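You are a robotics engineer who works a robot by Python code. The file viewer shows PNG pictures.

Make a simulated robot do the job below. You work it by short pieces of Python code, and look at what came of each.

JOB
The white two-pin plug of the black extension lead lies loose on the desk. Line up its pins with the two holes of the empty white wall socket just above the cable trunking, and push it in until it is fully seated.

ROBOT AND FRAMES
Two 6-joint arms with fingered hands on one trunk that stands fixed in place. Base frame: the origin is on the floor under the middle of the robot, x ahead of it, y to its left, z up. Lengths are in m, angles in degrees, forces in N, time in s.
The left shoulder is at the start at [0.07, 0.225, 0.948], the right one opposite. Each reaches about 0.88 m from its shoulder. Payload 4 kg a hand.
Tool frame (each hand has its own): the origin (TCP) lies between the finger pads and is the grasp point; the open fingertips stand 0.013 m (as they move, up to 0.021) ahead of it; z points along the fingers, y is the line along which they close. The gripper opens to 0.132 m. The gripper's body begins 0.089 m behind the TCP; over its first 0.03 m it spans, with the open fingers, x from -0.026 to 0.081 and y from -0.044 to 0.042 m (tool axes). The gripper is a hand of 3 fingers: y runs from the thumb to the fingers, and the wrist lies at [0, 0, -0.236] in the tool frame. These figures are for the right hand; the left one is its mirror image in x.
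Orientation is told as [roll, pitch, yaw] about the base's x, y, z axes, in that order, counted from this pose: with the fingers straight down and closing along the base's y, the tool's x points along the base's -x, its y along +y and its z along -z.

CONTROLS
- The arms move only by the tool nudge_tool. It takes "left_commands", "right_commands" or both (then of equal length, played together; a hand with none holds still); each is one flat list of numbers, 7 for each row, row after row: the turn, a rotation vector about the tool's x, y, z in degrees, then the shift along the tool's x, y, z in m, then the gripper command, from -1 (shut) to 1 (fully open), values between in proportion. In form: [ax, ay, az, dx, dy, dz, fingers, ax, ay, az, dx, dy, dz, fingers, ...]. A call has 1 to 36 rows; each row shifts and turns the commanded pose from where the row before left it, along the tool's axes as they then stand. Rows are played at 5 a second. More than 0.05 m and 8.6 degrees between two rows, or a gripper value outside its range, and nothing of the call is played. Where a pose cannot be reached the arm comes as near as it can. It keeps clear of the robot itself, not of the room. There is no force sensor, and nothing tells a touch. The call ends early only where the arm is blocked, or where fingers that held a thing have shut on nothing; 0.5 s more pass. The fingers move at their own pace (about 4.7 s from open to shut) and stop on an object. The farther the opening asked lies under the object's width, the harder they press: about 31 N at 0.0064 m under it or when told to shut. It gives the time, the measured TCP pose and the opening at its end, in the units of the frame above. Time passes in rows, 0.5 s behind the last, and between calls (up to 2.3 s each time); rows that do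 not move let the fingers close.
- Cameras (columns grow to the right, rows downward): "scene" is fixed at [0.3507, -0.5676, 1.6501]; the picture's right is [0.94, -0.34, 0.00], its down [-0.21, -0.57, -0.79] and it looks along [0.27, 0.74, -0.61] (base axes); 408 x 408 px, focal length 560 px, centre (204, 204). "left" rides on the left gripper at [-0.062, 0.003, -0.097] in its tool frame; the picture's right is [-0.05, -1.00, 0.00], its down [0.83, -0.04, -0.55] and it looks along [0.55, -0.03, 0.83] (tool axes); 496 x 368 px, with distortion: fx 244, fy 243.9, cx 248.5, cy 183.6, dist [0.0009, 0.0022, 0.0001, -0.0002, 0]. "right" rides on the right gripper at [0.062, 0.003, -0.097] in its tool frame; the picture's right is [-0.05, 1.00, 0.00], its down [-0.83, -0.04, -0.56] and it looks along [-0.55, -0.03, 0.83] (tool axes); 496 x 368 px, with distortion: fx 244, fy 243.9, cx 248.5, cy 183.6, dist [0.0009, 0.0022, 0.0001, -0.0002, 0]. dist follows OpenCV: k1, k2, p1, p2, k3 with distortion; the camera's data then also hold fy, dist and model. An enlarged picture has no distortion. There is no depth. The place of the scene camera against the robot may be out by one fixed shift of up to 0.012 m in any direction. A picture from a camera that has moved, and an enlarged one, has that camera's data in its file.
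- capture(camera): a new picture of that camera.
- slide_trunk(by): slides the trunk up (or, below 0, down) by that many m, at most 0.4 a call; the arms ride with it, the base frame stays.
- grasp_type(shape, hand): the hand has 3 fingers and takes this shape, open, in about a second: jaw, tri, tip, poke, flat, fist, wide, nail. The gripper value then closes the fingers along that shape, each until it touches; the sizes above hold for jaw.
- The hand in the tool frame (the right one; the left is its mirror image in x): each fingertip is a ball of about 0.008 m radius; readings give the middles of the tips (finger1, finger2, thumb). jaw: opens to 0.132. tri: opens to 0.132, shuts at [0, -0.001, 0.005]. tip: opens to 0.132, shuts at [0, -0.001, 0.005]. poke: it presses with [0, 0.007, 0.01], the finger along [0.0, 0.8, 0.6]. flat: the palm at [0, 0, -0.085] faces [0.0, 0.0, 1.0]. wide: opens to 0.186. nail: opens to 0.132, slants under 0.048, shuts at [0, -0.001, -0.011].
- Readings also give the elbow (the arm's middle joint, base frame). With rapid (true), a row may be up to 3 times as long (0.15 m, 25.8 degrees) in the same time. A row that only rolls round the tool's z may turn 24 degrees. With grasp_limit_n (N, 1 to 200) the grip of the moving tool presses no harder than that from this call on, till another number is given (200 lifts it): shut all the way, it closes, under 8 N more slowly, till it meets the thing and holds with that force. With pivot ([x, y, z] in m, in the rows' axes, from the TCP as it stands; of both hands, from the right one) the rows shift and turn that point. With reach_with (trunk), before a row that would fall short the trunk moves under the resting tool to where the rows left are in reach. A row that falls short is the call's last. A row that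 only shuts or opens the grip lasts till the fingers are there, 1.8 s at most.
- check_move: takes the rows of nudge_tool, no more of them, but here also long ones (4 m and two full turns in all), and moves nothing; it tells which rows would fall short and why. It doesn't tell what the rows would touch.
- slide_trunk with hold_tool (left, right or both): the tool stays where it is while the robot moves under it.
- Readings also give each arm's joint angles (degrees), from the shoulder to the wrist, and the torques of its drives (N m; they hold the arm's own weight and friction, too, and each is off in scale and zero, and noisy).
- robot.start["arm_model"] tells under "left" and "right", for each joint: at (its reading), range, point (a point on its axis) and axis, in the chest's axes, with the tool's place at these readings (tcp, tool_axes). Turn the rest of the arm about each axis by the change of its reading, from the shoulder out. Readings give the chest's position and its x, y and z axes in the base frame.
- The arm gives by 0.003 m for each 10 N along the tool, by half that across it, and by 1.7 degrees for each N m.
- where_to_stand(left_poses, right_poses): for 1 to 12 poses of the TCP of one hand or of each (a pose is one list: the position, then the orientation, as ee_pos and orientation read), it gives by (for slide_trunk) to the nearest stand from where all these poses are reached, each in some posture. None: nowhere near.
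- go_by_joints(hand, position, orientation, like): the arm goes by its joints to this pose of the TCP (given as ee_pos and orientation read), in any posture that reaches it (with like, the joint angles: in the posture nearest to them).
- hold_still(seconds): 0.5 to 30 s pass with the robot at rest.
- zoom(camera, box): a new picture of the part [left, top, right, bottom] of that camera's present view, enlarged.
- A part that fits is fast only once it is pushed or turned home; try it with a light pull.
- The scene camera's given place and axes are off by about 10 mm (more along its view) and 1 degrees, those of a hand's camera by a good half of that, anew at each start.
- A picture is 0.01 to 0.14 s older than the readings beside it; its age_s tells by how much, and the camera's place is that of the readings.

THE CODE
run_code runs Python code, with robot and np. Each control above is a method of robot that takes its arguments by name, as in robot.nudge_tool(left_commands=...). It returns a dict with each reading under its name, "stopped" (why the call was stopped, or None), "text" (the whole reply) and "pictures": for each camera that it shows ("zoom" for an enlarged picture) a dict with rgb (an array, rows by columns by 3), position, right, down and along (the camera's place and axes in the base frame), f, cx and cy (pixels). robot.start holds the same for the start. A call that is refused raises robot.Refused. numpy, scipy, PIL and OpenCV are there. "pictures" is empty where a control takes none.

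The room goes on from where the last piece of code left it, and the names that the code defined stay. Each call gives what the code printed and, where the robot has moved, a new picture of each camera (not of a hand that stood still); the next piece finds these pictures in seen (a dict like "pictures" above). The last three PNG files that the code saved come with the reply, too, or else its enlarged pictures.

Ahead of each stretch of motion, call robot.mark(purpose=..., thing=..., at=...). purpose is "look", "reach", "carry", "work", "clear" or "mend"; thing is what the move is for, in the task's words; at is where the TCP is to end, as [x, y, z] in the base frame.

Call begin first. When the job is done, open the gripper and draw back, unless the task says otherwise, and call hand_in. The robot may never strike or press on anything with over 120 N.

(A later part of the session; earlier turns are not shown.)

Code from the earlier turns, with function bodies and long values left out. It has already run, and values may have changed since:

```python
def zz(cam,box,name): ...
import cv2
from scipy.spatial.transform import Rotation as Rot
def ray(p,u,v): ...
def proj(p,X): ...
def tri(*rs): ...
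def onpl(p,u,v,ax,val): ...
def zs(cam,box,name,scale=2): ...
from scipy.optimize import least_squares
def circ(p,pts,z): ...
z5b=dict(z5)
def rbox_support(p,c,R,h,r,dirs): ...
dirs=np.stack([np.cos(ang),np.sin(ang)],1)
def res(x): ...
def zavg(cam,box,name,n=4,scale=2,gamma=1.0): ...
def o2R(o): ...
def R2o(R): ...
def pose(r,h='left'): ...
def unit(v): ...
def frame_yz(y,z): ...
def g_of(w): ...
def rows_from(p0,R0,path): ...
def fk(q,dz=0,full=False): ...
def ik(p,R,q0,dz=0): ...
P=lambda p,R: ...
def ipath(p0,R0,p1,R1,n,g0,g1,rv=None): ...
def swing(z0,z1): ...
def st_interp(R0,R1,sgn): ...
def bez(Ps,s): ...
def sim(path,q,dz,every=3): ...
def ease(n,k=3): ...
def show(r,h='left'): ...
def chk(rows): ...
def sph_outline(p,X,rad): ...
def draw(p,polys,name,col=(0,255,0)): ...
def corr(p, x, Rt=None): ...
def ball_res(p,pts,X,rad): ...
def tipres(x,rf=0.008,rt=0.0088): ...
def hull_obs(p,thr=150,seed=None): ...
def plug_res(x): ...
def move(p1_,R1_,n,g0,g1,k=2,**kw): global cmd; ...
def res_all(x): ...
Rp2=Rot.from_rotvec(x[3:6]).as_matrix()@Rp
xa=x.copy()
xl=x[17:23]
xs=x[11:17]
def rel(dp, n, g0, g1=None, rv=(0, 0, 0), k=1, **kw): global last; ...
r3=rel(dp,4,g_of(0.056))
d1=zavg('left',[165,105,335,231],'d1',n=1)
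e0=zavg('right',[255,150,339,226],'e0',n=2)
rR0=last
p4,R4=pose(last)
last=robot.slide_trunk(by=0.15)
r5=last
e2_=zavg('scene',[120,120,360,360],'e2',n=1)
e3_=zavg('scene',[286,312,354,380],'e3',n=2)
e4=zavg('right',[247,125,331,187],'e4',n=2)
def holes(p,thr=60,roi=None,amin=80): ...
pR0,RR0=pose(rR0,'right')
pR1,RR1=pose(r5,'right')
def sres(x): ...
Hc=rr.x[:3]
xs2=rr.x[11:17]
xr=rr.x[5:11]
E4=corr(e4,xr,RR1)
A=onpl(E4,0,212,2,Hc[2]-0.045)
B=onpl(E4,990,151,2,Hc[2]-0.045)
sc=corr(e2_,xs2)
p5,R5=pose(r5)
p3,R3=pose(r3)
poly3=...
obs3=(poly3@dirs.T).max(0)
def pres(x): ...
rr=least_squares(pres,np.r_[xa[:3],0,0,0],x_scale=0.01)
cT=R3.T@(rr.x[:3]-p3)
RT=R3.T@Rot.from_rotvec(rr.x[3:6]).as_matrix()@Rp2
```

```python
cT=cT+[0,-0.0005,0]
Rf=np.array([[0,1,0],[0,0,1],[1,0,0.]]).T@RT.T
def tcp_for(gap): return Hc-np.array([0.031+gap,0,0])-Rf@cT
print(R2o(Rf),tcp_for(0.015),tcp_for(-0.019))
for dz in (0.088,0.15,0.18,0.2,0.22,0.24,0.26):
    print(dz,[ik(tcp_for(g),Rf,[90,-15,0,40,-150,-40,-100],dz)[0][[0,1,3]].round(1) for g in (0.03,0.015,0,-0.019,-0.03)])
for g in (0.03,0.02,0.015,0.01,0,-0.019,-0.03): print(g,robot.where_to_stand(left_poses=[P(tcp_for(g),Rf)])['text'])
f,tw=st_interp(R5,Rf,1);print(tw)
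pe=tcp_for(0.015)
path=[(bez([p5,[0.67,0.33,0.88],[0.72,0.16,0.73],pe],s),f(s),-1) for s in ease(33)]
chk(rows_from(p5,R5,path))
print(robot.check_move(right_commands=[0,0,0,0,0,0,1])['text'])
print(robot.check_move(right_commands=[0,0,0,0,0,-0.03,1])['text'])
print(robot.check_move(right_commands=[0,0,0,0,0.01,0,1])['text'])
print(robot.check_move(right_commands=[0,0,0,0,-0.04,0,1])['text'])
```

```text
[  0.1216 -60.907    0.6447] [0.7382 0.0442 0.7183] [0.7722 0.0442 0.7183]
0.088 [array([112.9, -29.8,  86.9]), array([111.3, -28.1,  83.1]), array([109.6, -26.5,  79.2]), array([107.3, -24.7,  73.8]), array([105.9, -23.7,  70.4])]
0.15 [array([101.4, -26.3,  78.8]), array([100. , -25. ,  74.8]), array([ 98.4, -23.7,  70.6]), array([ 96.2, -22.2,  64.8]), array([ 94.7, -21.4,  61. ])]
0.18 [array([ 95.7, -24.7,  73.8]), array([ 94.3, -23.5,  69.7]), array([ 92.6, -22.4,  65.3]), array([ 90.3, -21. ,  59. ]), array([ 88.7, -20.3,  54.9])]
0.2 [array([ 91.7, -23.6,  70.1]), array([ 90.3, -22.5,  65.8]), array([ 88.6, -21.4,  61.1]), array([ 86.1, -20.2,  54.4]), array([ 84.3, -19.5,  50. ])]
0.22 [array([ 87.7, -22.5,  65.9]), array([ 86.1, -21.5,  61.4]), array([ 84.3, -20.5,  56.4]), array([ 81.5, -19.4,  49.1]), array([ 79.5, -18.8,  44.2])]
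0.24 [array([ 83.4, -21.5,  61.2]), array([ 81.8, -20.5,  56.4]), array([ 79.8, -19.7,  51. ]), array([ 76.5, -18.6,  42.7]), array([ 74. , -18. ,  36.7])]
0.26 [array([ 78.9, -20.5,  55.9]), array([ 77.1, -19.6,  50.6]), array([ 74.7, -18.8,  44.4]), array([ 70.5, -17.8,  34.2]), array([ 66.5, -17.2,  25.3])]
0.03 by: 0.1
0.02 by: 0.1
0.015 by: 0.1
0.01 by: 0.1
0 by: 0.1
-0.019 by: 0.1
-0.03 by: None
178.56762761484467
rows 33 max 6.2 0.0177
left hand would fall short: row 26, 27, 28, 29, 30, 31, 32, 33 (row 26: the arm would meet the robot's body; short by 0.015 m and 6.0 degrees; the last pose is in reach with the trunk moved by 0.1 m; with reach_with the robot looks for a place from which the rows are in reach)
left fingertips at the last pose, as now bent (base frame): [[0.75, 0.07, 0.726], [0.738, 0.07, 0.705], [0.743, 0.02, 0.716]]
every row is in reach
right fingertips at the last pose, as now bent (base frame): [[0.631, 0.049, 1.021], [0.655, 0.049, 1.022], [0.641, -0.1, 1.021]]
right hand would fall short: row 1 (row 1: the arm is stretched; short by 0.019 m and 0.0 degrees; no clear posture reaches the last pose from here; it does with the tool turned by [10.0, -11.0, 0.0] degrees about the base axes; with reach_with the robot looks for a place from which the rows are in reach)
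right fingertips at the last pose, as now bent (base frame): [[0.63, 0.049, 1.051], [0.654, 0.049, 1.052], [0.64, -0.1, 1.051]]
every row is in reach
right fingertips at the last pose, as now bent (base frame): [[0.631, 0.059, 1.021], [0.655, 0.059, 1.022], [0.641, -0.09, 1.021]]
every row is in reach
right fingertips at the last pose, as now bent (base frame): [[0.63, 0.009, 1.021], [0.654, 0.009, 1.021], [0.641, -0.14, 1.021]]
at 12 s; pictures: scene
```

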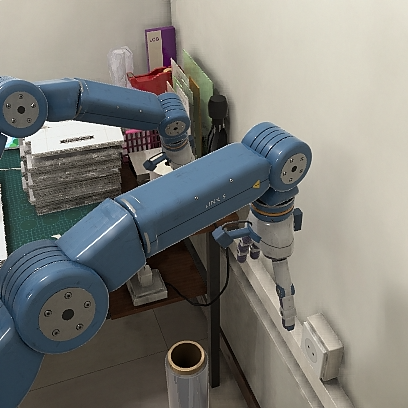

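```python
robot.mark(purpose='carry',thing='white two-pin plug',at=[float(v) for v in p5])
last=robot.slide_trunk(by=0.125,hold_tool='both');print(last['text'])
p6,R6=pose(last);f,tw=st_interp(R6,Rf,1);print(tw)
pe=tcp_for(0.018)
path=[(bez([p6,[0.67,0.33,0.88],[0.72,0.16,0.73],pe],s),f(s),-1) for s in ease(33)]
chk(rows_from(p6,R6,path+[(tcp_for(0),Rf,-1),(tcp_for(-0.03),Rf,-1)]))
dz=last['chest position'][2]-0.9479
q=sim(path,np.array(last['left_joint angles']),dz)
```

```text
clock: 12.8
left_ee_pos: [0.6718, 0.4937, 0.8793]
left_orientation: [-17.9, 14.2, -172.0]
left_gripper_width: 0.0345
left_shape: jaw
left_fingertips: [[-0.0118, 0.0248, 0.0052], [0.0119, 0.0249, 0.0055], [0.0011, -0.0252, 0.0031]]
left_joint angles: [131.6, 22.9, 0.0, 65.0, -38.6, -51.5, -78.1]
left_joint torques: [23.45, -3.14, 1.9, -4.58, -0.44, 0.46, -0.11]
left_elbow: [0.3117, 0.3531, 1.2176]
right_ee_pos: [0.644, -0.0248, 1.0253]
right_orientation: [0.4, -0.7, -0.7]
right_gripper_width: 0.1317
right_shape: jaw
right_fingertips: [[0.0118, 0.0731, 0.0051], [-0.0118, 0.0746, 0.0049], [-0.0005, -0.0749, 0.0046]]
right_joint angles: [132.6, -19.6, 0.0, 37.4, 13.0, -91.5, -73.9]
right_joint torques: [13.49, 2.59, -0.3, -3.27, -0.08, -0.44, -0.1]
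right_elbow: [0.3138, -0.1185, 1.2255]
right hand out of reach, approached as far as the arm can: row 1
trunk travel left (down, up): [-0.574, 0.266]
chest position: [0.02, -0.0006, 1.0424]
chest axes: [[0.9998, 0.0, -0.019], [0.0, 1.0, -0.0001], [0.019, 0.0001, 0.9998]]
178.50477781562088
rows 35 max 6.2 0.03
left hand would fall short: row 26, 27, 28, 29, 30, 31, 32, 33 (row 26: the arm would meet the robot's body; short by 0.013 m and 5.0 degrees; the last pose is in reach with the trunk moved by 0.05 m; with reach_with the robot looks for a place from which the rows are in reach)
left fingertips at the last pose, as now bent (base frame): [[0.794, 0.07, 0.725], [0.783, 0.07, 0.704], [0.788, 0.02, 0.716]]
0 [0.672 0.49  0.879] [132.  23.  -0.  66. -39. -50. -79.] wrist [0.63 0.41 1.1 ] elb [0.33 0.35 1.21] cam [0.59 0.45 0.95] 0.0
3 [0.672 0.453 0.877] [136.  21.  -0.  75. -41. -44. -86.] wrist [0.61 0.38 1.09] elb [0.33 0.34 1.23] cam [0.59 0.43 0.95] 0.0
6 [0.675 0.403 0.866] [138.  16.  -0.  84. -44. -35. -95.] wrist [0.59 0.33 1.08] elb [0.32 0.32 1.25] cam [0.59 0.4  0.94] 0.0
9 [0.681 0.354 0.85 ] [ 138.   11.   -0.   90.  -49.  -25. -101.] wrist [0.58 0.29 1.05] elb [0.33 0.29 1.25] cam [0.6  0.37 0.93] 0.0
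12 [0.688 0.306 0.83 ] [ 136.    5.   -0.   94.  -61.  -17. -101.] wrist [0.57 0.25 1.03] elb [0.34 0.25 1.25] cam [0.61 0.34 0.91] 0.0
15 [0.696 0.259 0.807] [133.  -2.   0.  97. -91. -11. -82.] wrist [0.56 0.21 0.99] elb [0.35 0.21 1.23] cam [0.63 0.3  0.89] 0.0
18 [0.704 0.213 0.784] [ 129.   -9.    0.   97. -128.  -13.  -55.] wrist [0.55 0.17 0.96] elb [0.36 0.17 1.21] cam [0.65 0.26 0.87] 0.0
21 [0.713 0.169 0.762] [ 125.  -16.    0.   95. -144.  -18.  -51.] wrist [0.54 0.14 0.92] elb [0.37 0.14 1.19] cam [0.66 0.21 0.86] 0.0
24 [0.721 0.126 0.742] [ 120.  -21.    0.   92. -148.  -24.  -61.] wrist [0.54 0.1  0.89] elb [0.37 0.11 1.16] cam [0.67 0.16 0.84] 0.0
27 [0.729 0.087 0.728] [ 115.  -25.    0.   88. -147.  -30.  -76.] wrist [0.53 0.07 0.86] elb [0.37 0.09 1.13] cam [0.68 0.1  0.83] 0.0
30 [0.734 0.053 0.719] [ 111.  -27.    0.   84. -147.  -34.  -92.] wrist [0.53 0.05 0.84] elb [0.37 0.08 1.11] cam [0.68 0.06 0.82] 0.0
32 [0.735 0.044 0.718] [ 110.  -28.    0.   83. -146.  -36.  -96.] wrist [0.53 0.04 0.83] elb [0.37 0.07 1.11] cam [0.68 0.04 0.82] 0.0
at 13 s; pictures: scene
```

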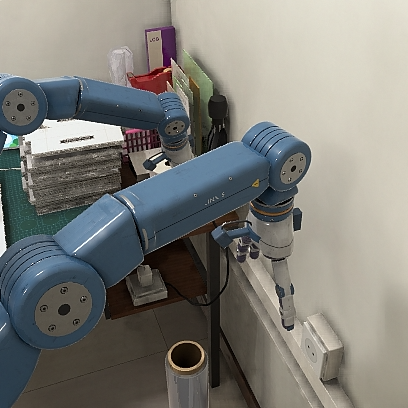

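```python
BZ=[p6,[0.67,0.33,0.88],[0.72,0.16,0.73],pe];s1=0.66;fC=f
ss=ease(20)
path=[(bez(BZ,s*s1),fC(s*s1),-1) for s in ss]
pr,Rr=pose(last,'right')
rpath=[(pr+np.array([-0.01,-0.06,-0.02])*s,Rr,1) for s in ss]
rows=rows_from(p6,R6,path);rrows=rows_from(pr,Rr,rpath)
t=robot.check_move(left_commands=rows,right_commands=rrows)['text'];print(t)
if chk(rows) and 'fall short' not in t:
    robot.mark(purpose='carry',thing='white two-pin plug',at=[float(v) for v in path[-1][0]])
    last=robot.nudge_tool(left_commands=rows,right_commands=rrows);show(last);show(last,'right');print(path[-1][0],R2o(path[-1][1]))
    f1=zavg('scene',[120,160,368,408],'f1',n=1)
```

```text
every row is in reach
left fingertips at the last pose, as now bent (base frame): [[0.701, 0.202, 0.753], [0.695, 0.181, 0.743], [0.731, 0.168, 0.778]]
right fingertips at the last pose, as now bent (base frame): [[0.621, -0.01, 1.001], [0.645, -0.01, 1.002], [0.631, -0.159, 1.001]]
rows 20 max 7.22 0.0206
every row is in reach
left fingertips at the last pose, as now bent (base frame): [[0.701, 0.202, 0.753], [0.695, 0.181, 0.743], [0.731, 0.168, 0.778]]
t 17.8 stopped None [0.711, 0.1792, 0.7666] [-38.7, -24.8, 74.9] w 0.0345 [[-0.0118, 0.0248, 0.0052], [0.0119, 0.0249, 0.0055], [0.0011, -0.0252, 0.0031]] q [125.9, -14.5, 0.0, 94.7, -136.8, -15.9, -55.0] tau [23.32, 4.07, 2.4, -3.92, -0.16, -0.16, -0.17] chest [0.0202, -0.0007, 1.0423]
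t 17.8 stopped None [0.6321, -0.0836, 1.0056] [0.3, -1.3, -0.8] w 0.1317 [[0.0118, 0.0731, 0.0051], [-0.0118, 0.0746, 0.0049], [-0.0005, -0.0749, 0.0046]] q [141.2, -15.6, 0.0, 57.4, 12.1, -80.5, -80.8] tau [12.07, 1.71, 0.42, -3.68, -0.17, -0.45, 0.01] chest [0.0202, -0.0007, 1.0423]
[0.711  0.1787 0.7668] [-39.3935 -24.5199  74.4052]
at 18 s; pictures: scene, right, left, f1.png
```

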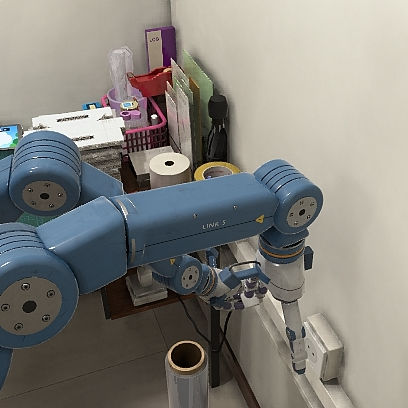

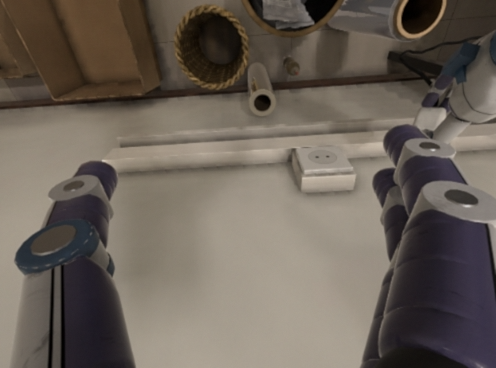

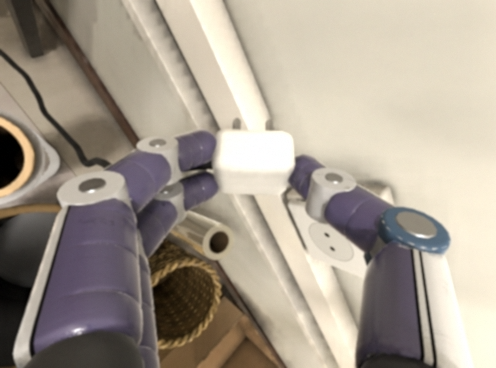

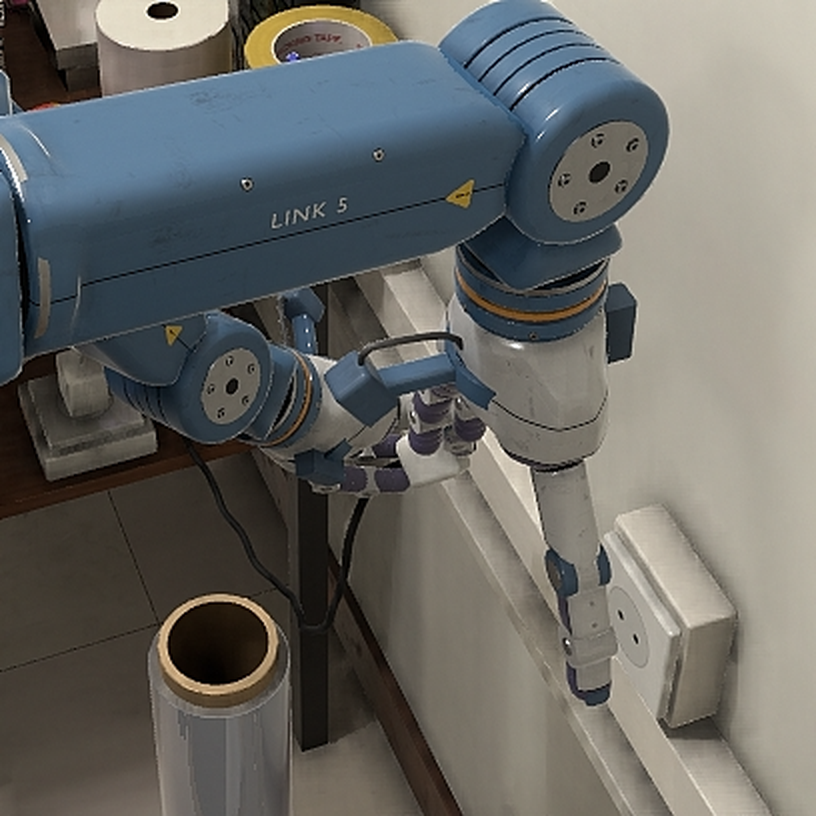

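```python
r7=last
g1=zavg('left',[288,211,372,273],'g1',n=2);print(holes(g1,90,(300,200,700,550)))
g2=zavg('right',[281,130,365,192],'g2',n=2);print(holes(g2,80,(300,200,700,450)))
robot.mark(purpose='carry',thing='white two-pin plug',at=list(last['left_ee_pos']))
last=robot.slide_trunk(by=0.12,hold_tool='left');print(last['text']);r8=last
```

```text
[(array([459.7542, 286.1742]), np.int32(1857)), (array([523.474 , 448.8288]), np.int32(1694))]
[(array([550.4444, 314.1278]), np.int32(540)), (array([426.2993, 321.8606]), np.int32(538))]
clock: 20.0
left_ee_pos: [0.7115, 0.1794, 0.7661]
left_orientation: [-38.8, -24.6, 74.9]
left_gripper_width: 0.0345
left_shape: jaw
left_fingertips: [[-0.0118, 0.0248, 0.0052], [0.0119, 0.0249, 0.0055], [0.0011, -0.0252, 0.0031]]
left_joint angles: [106.9, -12.2, 0.0, 84.0, -144.0, -24.7, -49.9]
left_joint torques: [23.85, 3.58, 2.57, -3.25, -0.36, -0.31, -0.19]
left_elbow: [0.3793, 0.1568, 1.2222]
right_ee_pos: [0.6312, -0.0845, 1.1265]
right_orientation: [0.3, -1.3, -0.8]
right_gripper_width: 0.1317
right_shape: jaw
right_fingertips: [[0.0118, 0.0731, 0.0051], [-0.0118, 0.0746, 0.0049], [-0.0005, -0.0749, 0.0046]]
right_joint angles: [141.8, -15.8, 0.0, 58.4, 12.4, -80.1, -80.9]
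right_joint torques: [12.17, 1.54, 0.51, -4.26, -0.03, -0.3, -0.03]
right_elbow: [0.2865, -0.1388, 1.3904]
trunk travel left (down, up): [-0.694, 0.146]
chest position: [0.0227, -0.0008, 1.1604]
chest axes: [[0.9998, 0.0, -0.0193], [0.0, 1.0, -0.0001], [0.0193, 0.0001, 0.9998]]
at 20 s; pictures: scene, right, g1.png, g2.png
```

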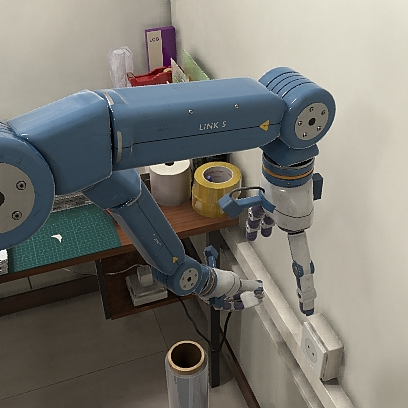

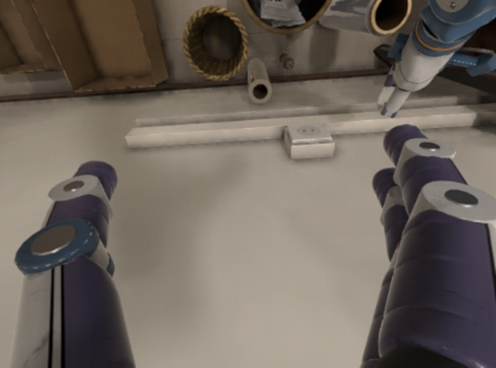

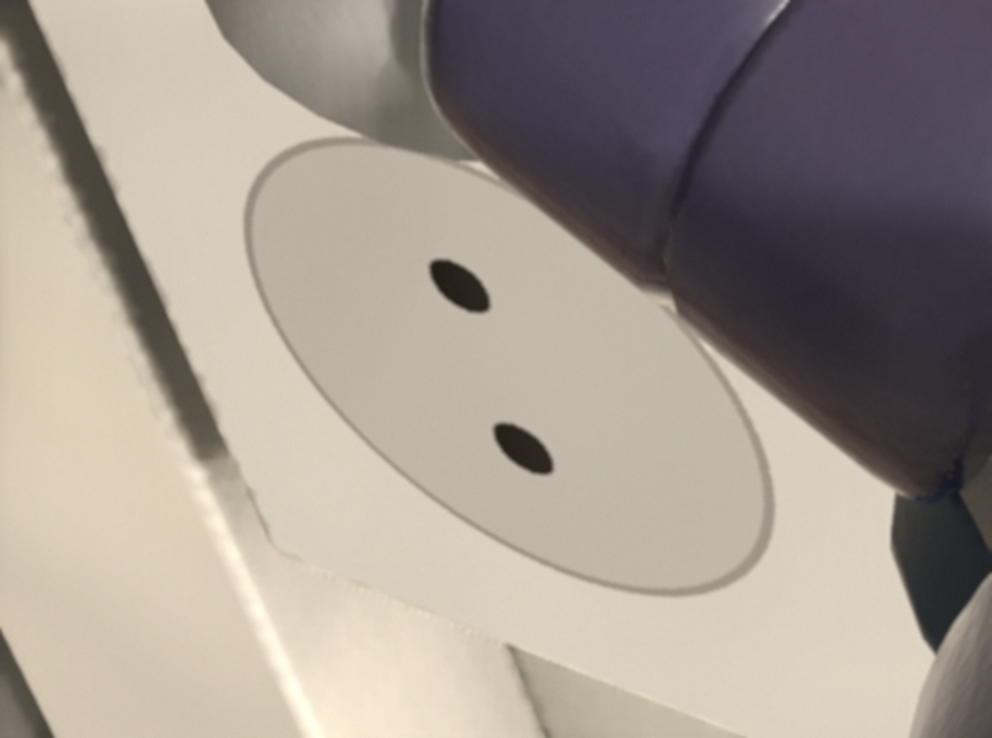

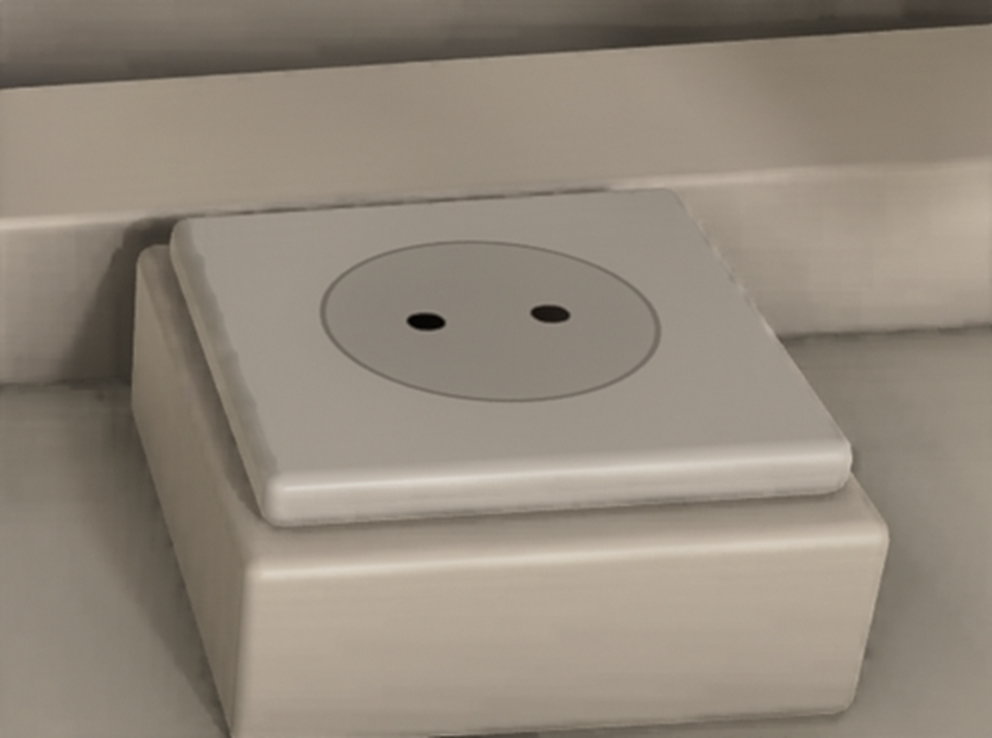

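```python
p7,R7=pose(r7);_,RR2=pose(r7,'right')
G1c=corr(g1,xl,R7)
a=tri(ray(G1c,459.75,286.17),ray(corr(e3_,xs2),272.14,419.43),ray(corr(e0,xr,RR0),541.9,247.24),ray(corr(g2,xr,RR2),550.44,314.13))
b_=tri(ray(G1c,523.47,448.83),ray(corr(e3_,xs2),326.3,505.6),ray(corr(e0,xr,RR0),424.13,254.27),ray(corr(g2,xr,RR2),426.3,321.86))
print(a,b_)
rr=least_squares(lambda H:(proj(G1c,[H+[0,0.0095,0],H-[0,0.0095,0]])-[[459.75,286.17],[523.47,448.83]]).ravel(),Hc);print(rr.x,rr.fun)
Hc=(a[0]+b_[0])/2
p8,R8=pose(last);pe=tcp_for(0.015);f,tw=st_interp(R8,Rf,0);print(tw,pe)
path=[(bez([p8,[0.722,0.09,0.725],pe],s),f(s),-1) for s in ease(14)]
rows=rows_from(p8,R8,path)
if chk(rows_from(p8,R8,path+[(tcp_for(0),Rf,-1),(tcp_for(-0.03),Rf,-1)])) and np.linalg.norm(rr.x-Hc)<0.008:
    robot.mark(purpose='carry',thing='white two-pin plug',at=[float(v) for v in pe])
    last=robot.nudge_tool(left_commands=rows);show(last);r9=last;print(pe,R2o(Rf))
    h1=zavg('left',[175,65,335,195],'h1',n=2)
    h2=zavg('scene',[266,316,334,384],'h2',n=2)
    h3=zavg('right',[266,90,350,152],'h3',n=2)
```

```text
(array([0.792 , 0.0537, 0.7143]), [0.0021, 0.0011, 0.001, 0.0002]) (array([0.792 , 0.0348, 0.7142]), [0.0021, 0.001, 0.001, 0.0002])
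[0.7905 0.0436 0.7129] [ 0.0966 -0.0377 -0.0993  0.0387]
60.9279744703544 [0.7374 0.0439 0.7177]
rows 16 max 5.79 0.03
every row is in reach
left fingertips at the last pose, as now bent (base frame): [[0.792, 0.068, 0.727], [0.78, 0.068, 0.705], [0.784, 0.018, 0.717]]
t 23.1 stopped None [0.7353, 0.0426, 0.7174] [0.5, -61.4, -0.1] w 0.0349 [[-0.0118, 0.0248, 0.0052], [0.0119, 0.0249, 0.0055], [-0.0003, -0.026, 0.0029]] q [87.6, -21.9, 0.0, 63.5, -148.5, -41.1, -105.1] tau [24.53, 0.37, 2.25, -3.28, -0.48, -0.55, -0.17] chest [0.0228, -0.001, 1.1601]
[0.7374 0.0439 0.7177] [  0.1216 -60.907    0.6447]
at 23 s; pictures: scene, left, h1.png, h2.png, h3.png
```

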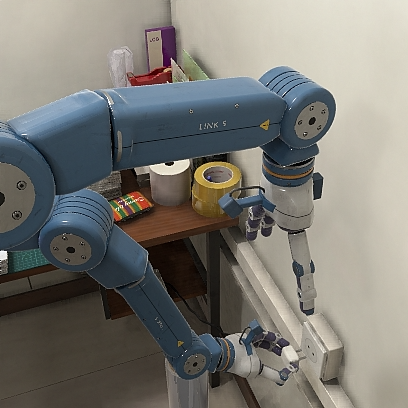

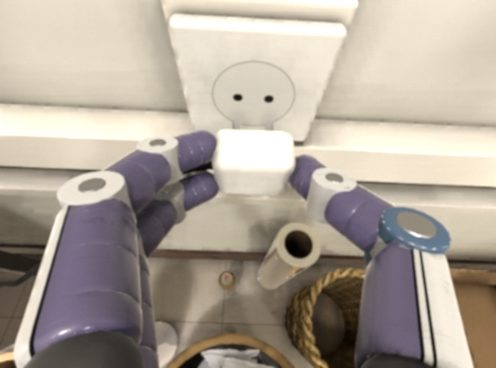

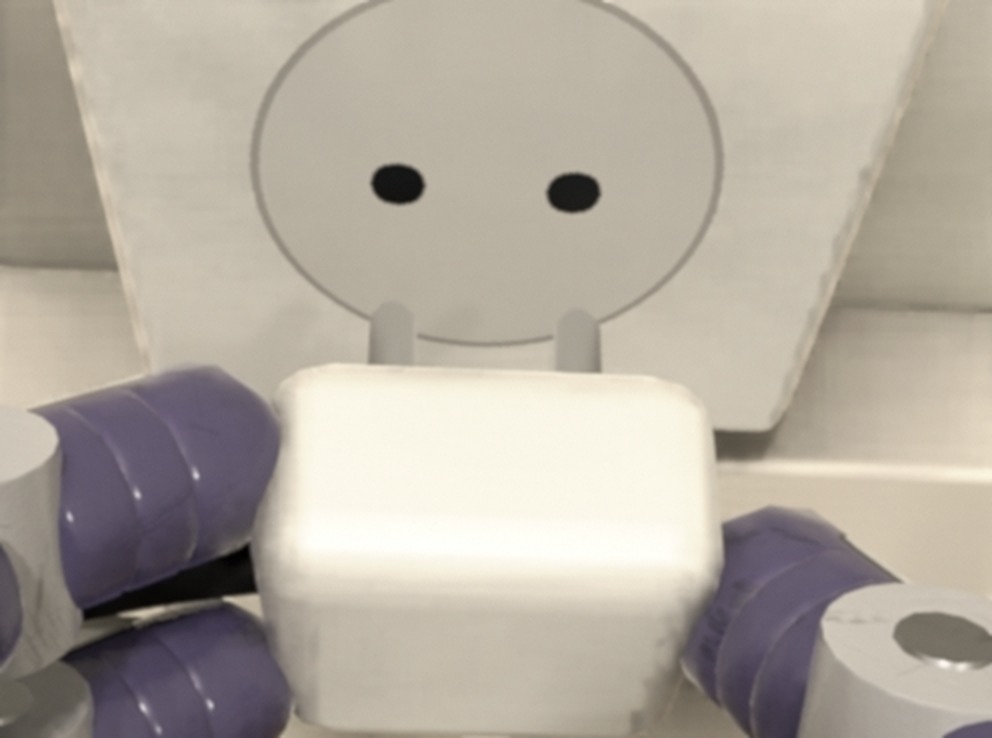

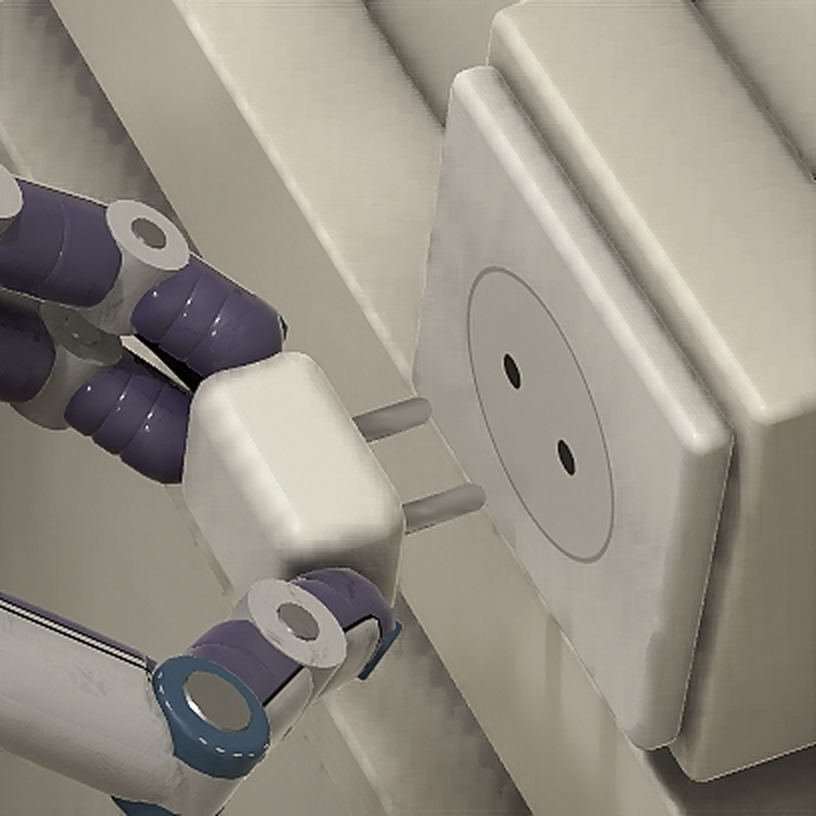

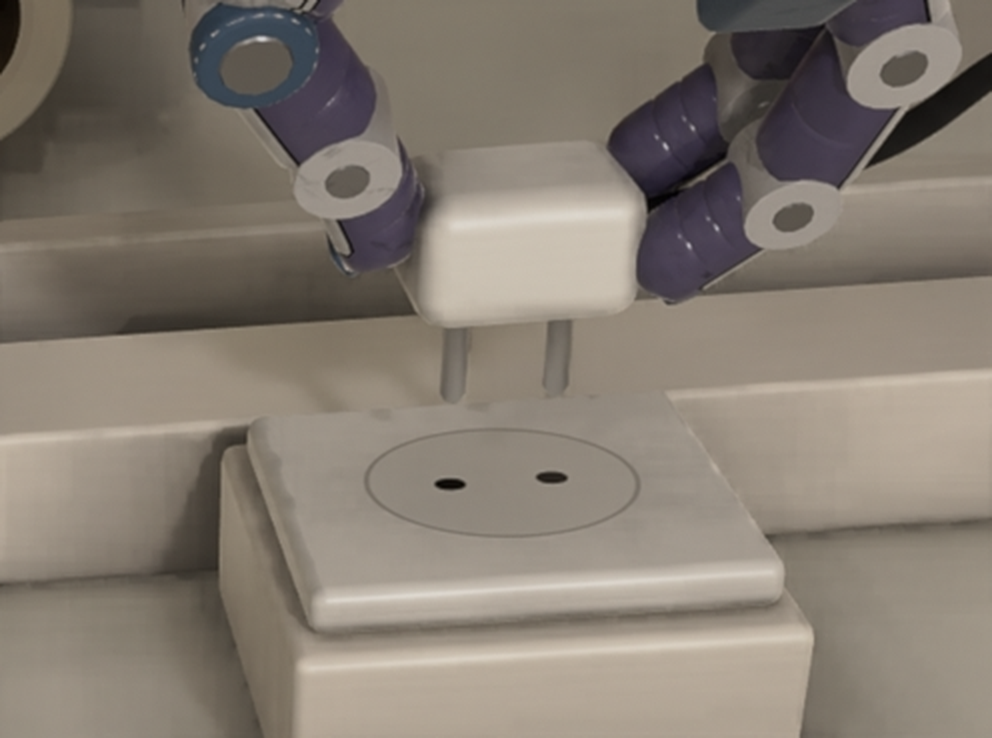

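```python
p9,R9=pose(r9);_,RR3=pose(r9,'right')
print(holes(h1,70,(300,100,700,300)),holes(h2,80,(480,330,600,500)),holes(h3,70,(400,450,600,520)))
Hs=np.array([Hc+[0,0.0095,0],Hc-[0,0.0095,0]])
def tie(p,uv):
    q=dict(p);d=(np.array(uv)-proj(p,Hs));q['cx']=p['cx']+d[:,0].mean();q['cy']=p['cy']+d[:,1].mean();print('tie',d.round(1).tolist());return q
HL=[h[0] for h in sorted(holes(h1,70,(300,100,700,300)),key=lambda h:h[0][0])]
HS_=[h[0] for h in sorted(holes(h2,80,(480,330,600,500)),key=lambda h:h[0][0])]
HR=[h[0] for h in sorted(holes(h3,70,(400,450,600,520)),key=lambda h:-h[0][0])]
CL=tie(corr(h1,xl,R9),HL);CS=tie(corr(h2,xs2),HS_);CRr=tie(corr(h3,xr,RR3),HR)
T1=tri(ray(CL,393,324),ray(CS,418,410.5),ray(CRr,555.5,383));T2=tri(ray(CL,578,332),ray(CS,472,497),ray(CRr,453,390))
print(T1[0]-Hs[0],T1[1],T2[0]-Hs[1],T2[1])
# left camera alone
l=corr(h1,xl,R9)
rr=least_squares(lambda H:(proj(l,[H+[0,0.0095,0],H-[0,0.0095,0]])-HL).ravel(),Hc);print('holes by left',rr.x,rr.fun)
print('pins model',[p9+R9@(cT+RT@[s*0.0095,0,0.0286])-rr.x-[0,s*0.0095,0] for s in(1,-1)],(R9@RT).T)
print(proj(l,[p9+R9@(cT+RT@[s*0.0095,0,0.0286]) for s in(1,-1)]))
from scipy.spatial import ConvexHull
def plug_polys(p,c,R):
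    h=xa[6:9];rad=xa[9]
    pts=np.vstack([sph_outline(p,c+R@(np.array([a,b,d])*(h-rad)),rad) for a in(-1,1) for b in(-1,1) for d in(-1,1)])
    v=ConvexHull(pts).vertices;out=[pts[np.r_[v,v[0]]]]
    for s in(1,-1):
        pts=np.vstack([sph_outline(p,c+R@[s*0.0095,0,z],0.0023) for z in(0.012,0.0286)]);v=ConvexHull(pts).vertices;out.append(pts[np.r_[v,v[0]]])
    return out
Rw=R9@RT;cw=(T1[0]+T2[0])/2-Rw@[0,0,0.0286]
draw(CL,plug_polys(CL,cw,Rw),'o1');draw(CS,plug_polys(CS,cw,Rw),'o2');draw(CRr,plug_polys(CRr,cw,Rw),'o3')
```

```text
[(array([397.9813, 184.3404]), np.int32(1523)), (array([573.6109, 193.008 ]), np.int32(1506))] [(array([512.1407, 371.4341]), np.int32(334)), (array([566.3246, 457.6111]), np.int32(342))] [(array([551.7932, 477.8012]), np.int32(249)), (array([450.2405, 484.3244]), np.int32(262))]
tie [[-16.1, 13.2], [-14.4, 13.0]]
tie [[3.7, -4.9], [4.1, -4.6]]
tie [[6.3, 2.9], [6.3, 2.8]]
[-0.0177 -0.0002 -0.0025] [0.0001, 0.0001, 0.0001] [-0.0178 -0.0004 -0.0022] [0.0002, 0.0, 0.0002]
holes by left [0.7896 0.0459 0.7145] [ 0.0051 -0.1016 -0.0051  0.1018]
pins model [array([-0.017 , -0.0032, -0.0002]), array([-0.0171, -0.0032, -0.0002])] [[ 0.0072  1.      0.0033]
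 [-0.0086 -0.0032  1.    ]
 [ 0.9999 -0.0072  0.0086]]
[[421.1034 305.7554]
 [606.3155 316.224 ]]
at 23 s; pictures: o1.png, o2.png, o3.png
```

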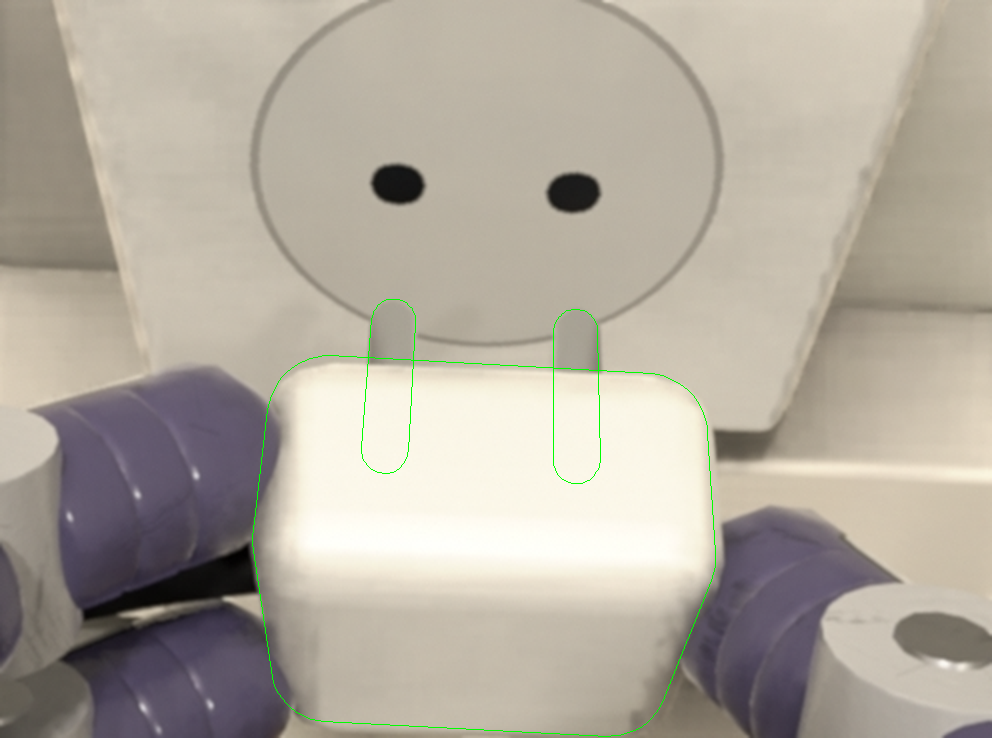

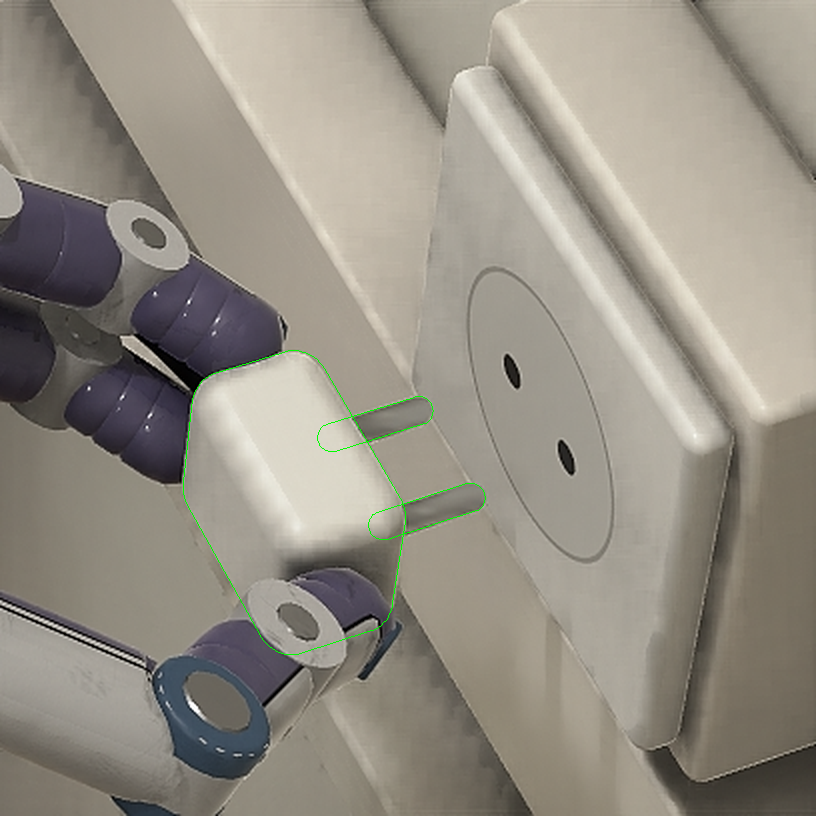

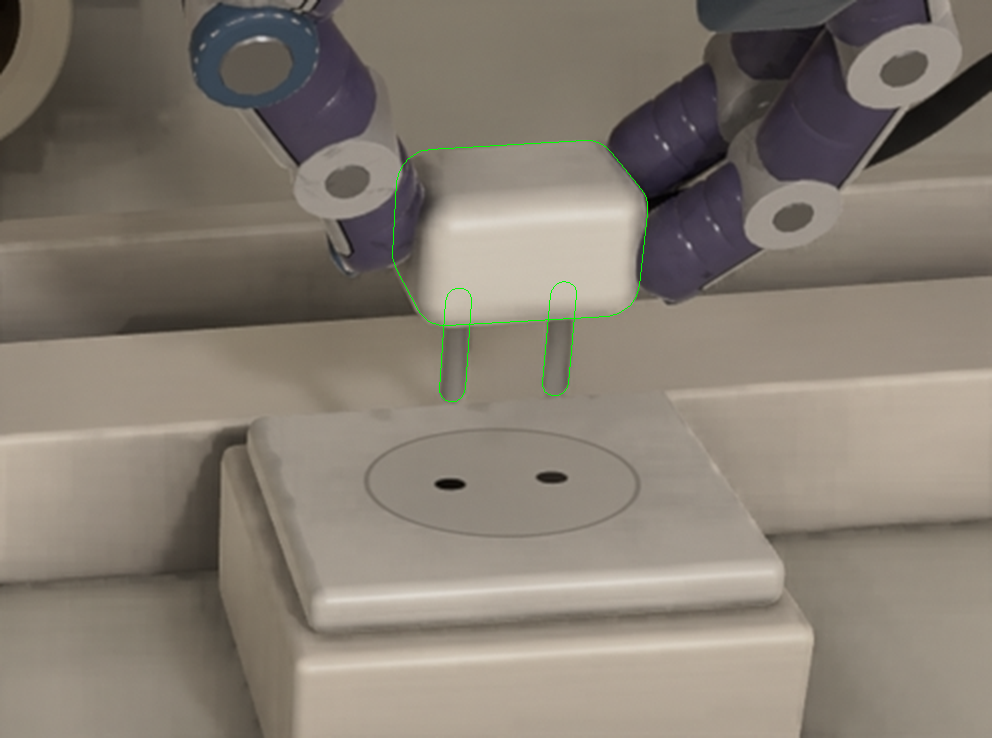

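```python
dp=np.array([0.0122,0.0003,0.0024])
robot.mark(purpose='carry',thing='white two-pin plug',at=[float(v) for v in p9+dp])
r10=rel(dp,4,-1,rv=(0.6,0,0))
def views(tag,cw=None,Rw=None):
    a=zavg('left',[205,85,305,160],tag+'L',n=2);b=zavg('scene',[291,335,325,369],tag+'S',n=2);c=zavg('right',[287,108,329,139],tag+'R',n=2)
    return a,b,c
i1,i2,i3=views('i')
```

```text
t 24.2 stopped None [0.7487, 0.045, 0.7202] [1.2, -61.5, -0.7] w 0.0349 [[-0.0118, 0.0248, 0.0052], [0.0119, 0.0249, 0.0055], [-0.0003, -0.026, 0.0029]] q [86.6, -21.2, 0.0, 60.1, -147.4, -39.2, -107.7] tau [23.49, 1.48, 2.13, -3.16, -0.61, -0.36, -0.08] chest [0.0228, -0.0009, 1.1601]
moved [0.0134 0.0024 0.0028] asked [0.0122 0.0003 0.0024] turn [ 0.3338 -0.1023  0.0149]
at 24 s; pictures: scene, left, iL.png, iS.png, iR.png
```

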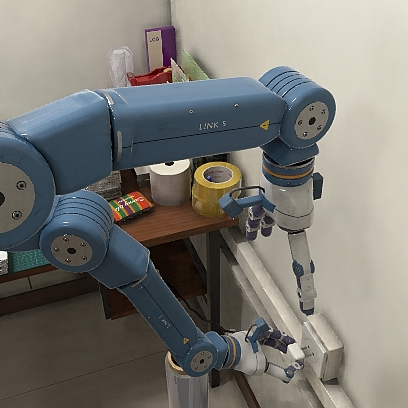

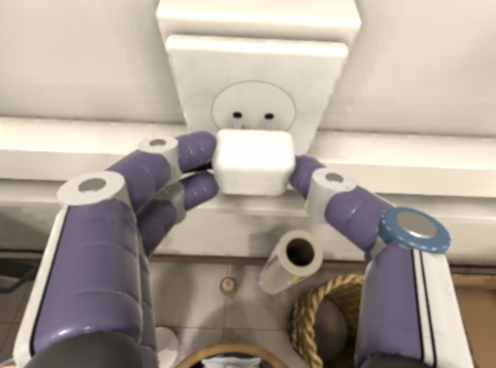

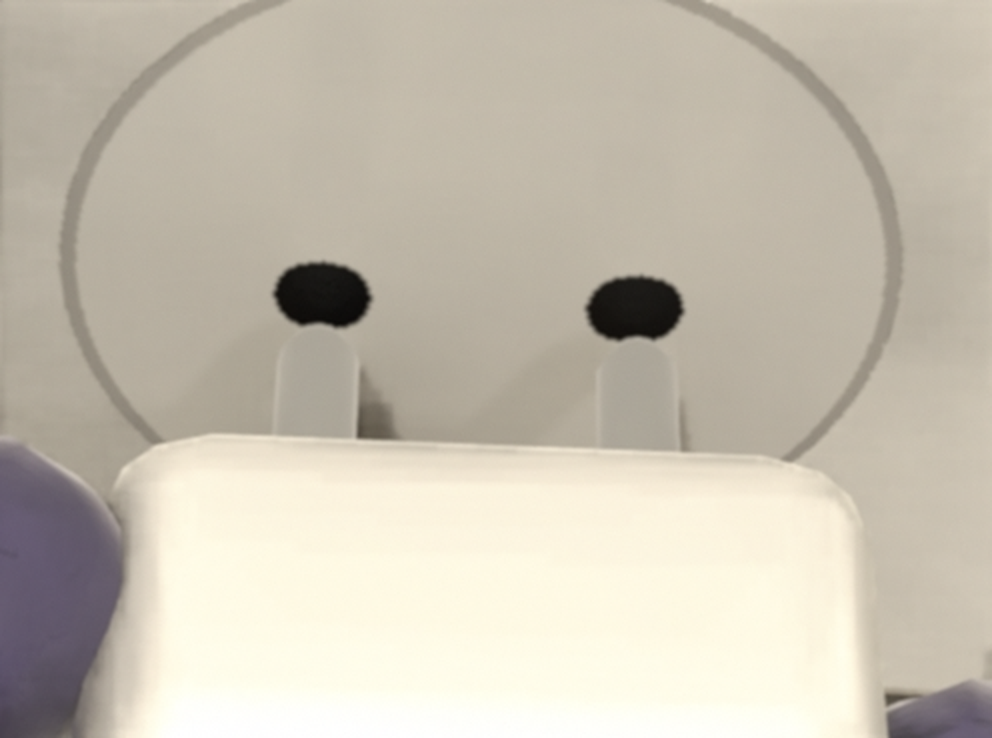

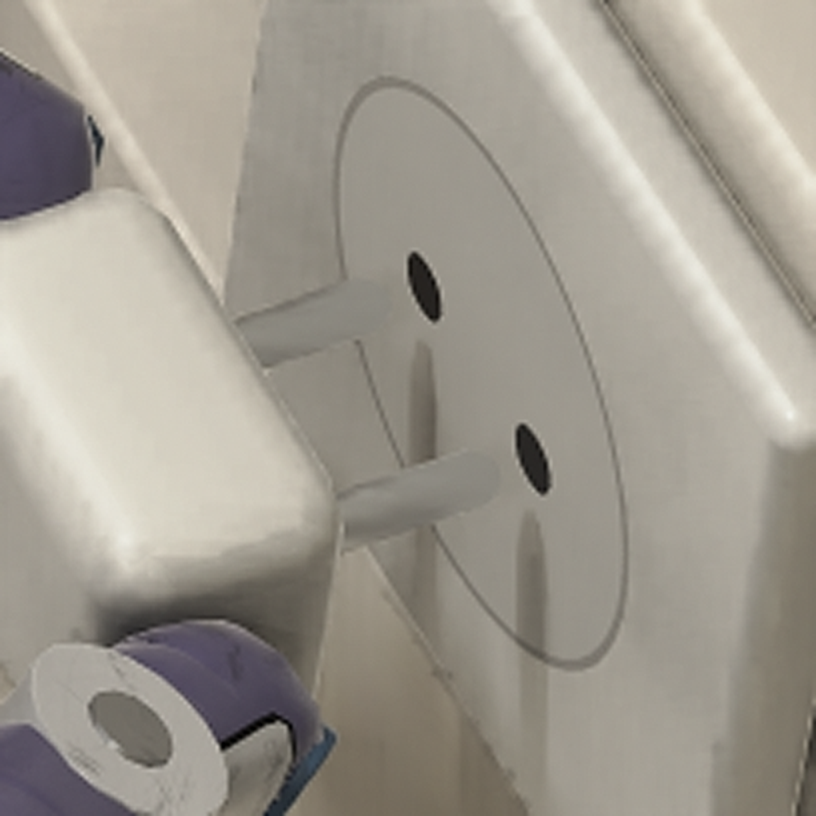

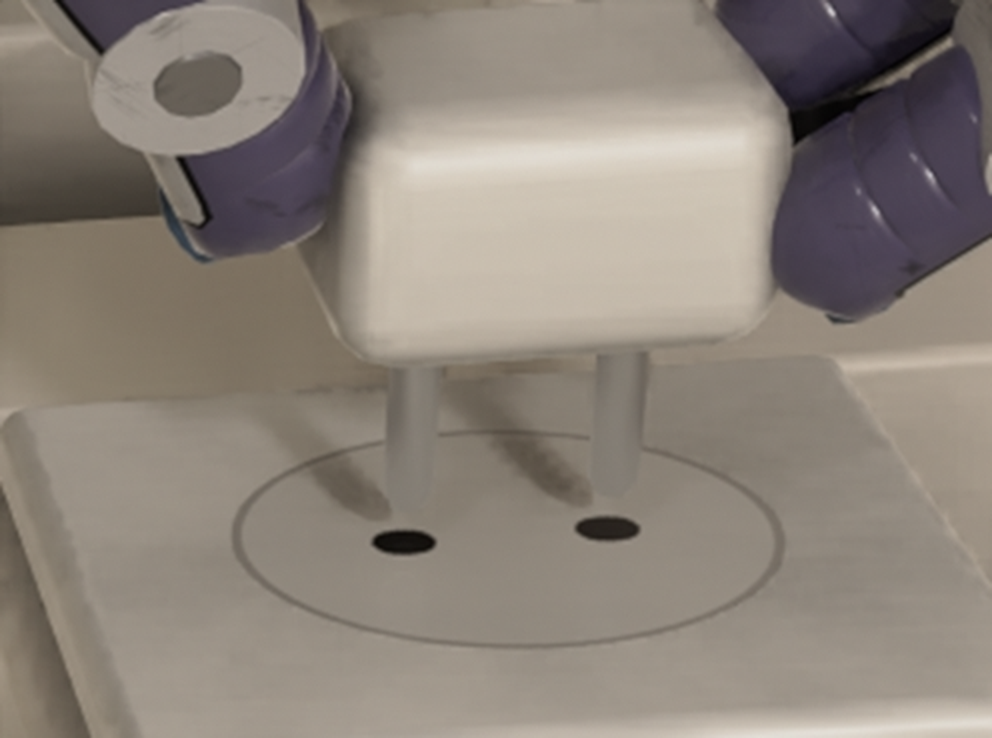

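```python
p10,R10=pose(r10)
CL=tie(corr(i1,xl,R10),[(323,296),(635,309.5)]);CS=tie(corr(i2,xs2),[(424.3,287),(532.7,459.2)]);CRr=tie(corr(i3,xr,RR3),[(607.5,528.5),(404.5,542)])
T1=tri(ray(CL,319,363),ray(CS,366,303),ray(CRr,616,476));T2=tri(ray(CL,638,377),ray(CS,475,475),ray(CRr,409,490))
print(T1[0]-Hs[0],T1[1],T2[0]-Hs[1],T2[1])
Rw=R10@RT;cw=(T1[0]+T2[0])/2-Rw@[0,0,0.0286]
draw(CS,plug_polys(CS,cw,Rw),'o2');draw(CRr,plug_polys(CRr,cw,Rw),'o3')
j1=zavg('scene',[130,230,308,408],'j1',n=1)
```

```text
tie [[-42.0, 24.8], [-37.8, 24.5]]
tie [[7.4, -9.7], [8.2, -9.2]]
tie [[12.9, 4.4], [13.1, 4.6]]
[-0.0053  0.0003 -0.0001] [0.0001, 0.0001, 0.0002] [-0.0054 -0.      0.0002] [0.0003, 0.0001, 0.0002]
at 24 s; pictures: o2.png, o3.png, j1.png
```

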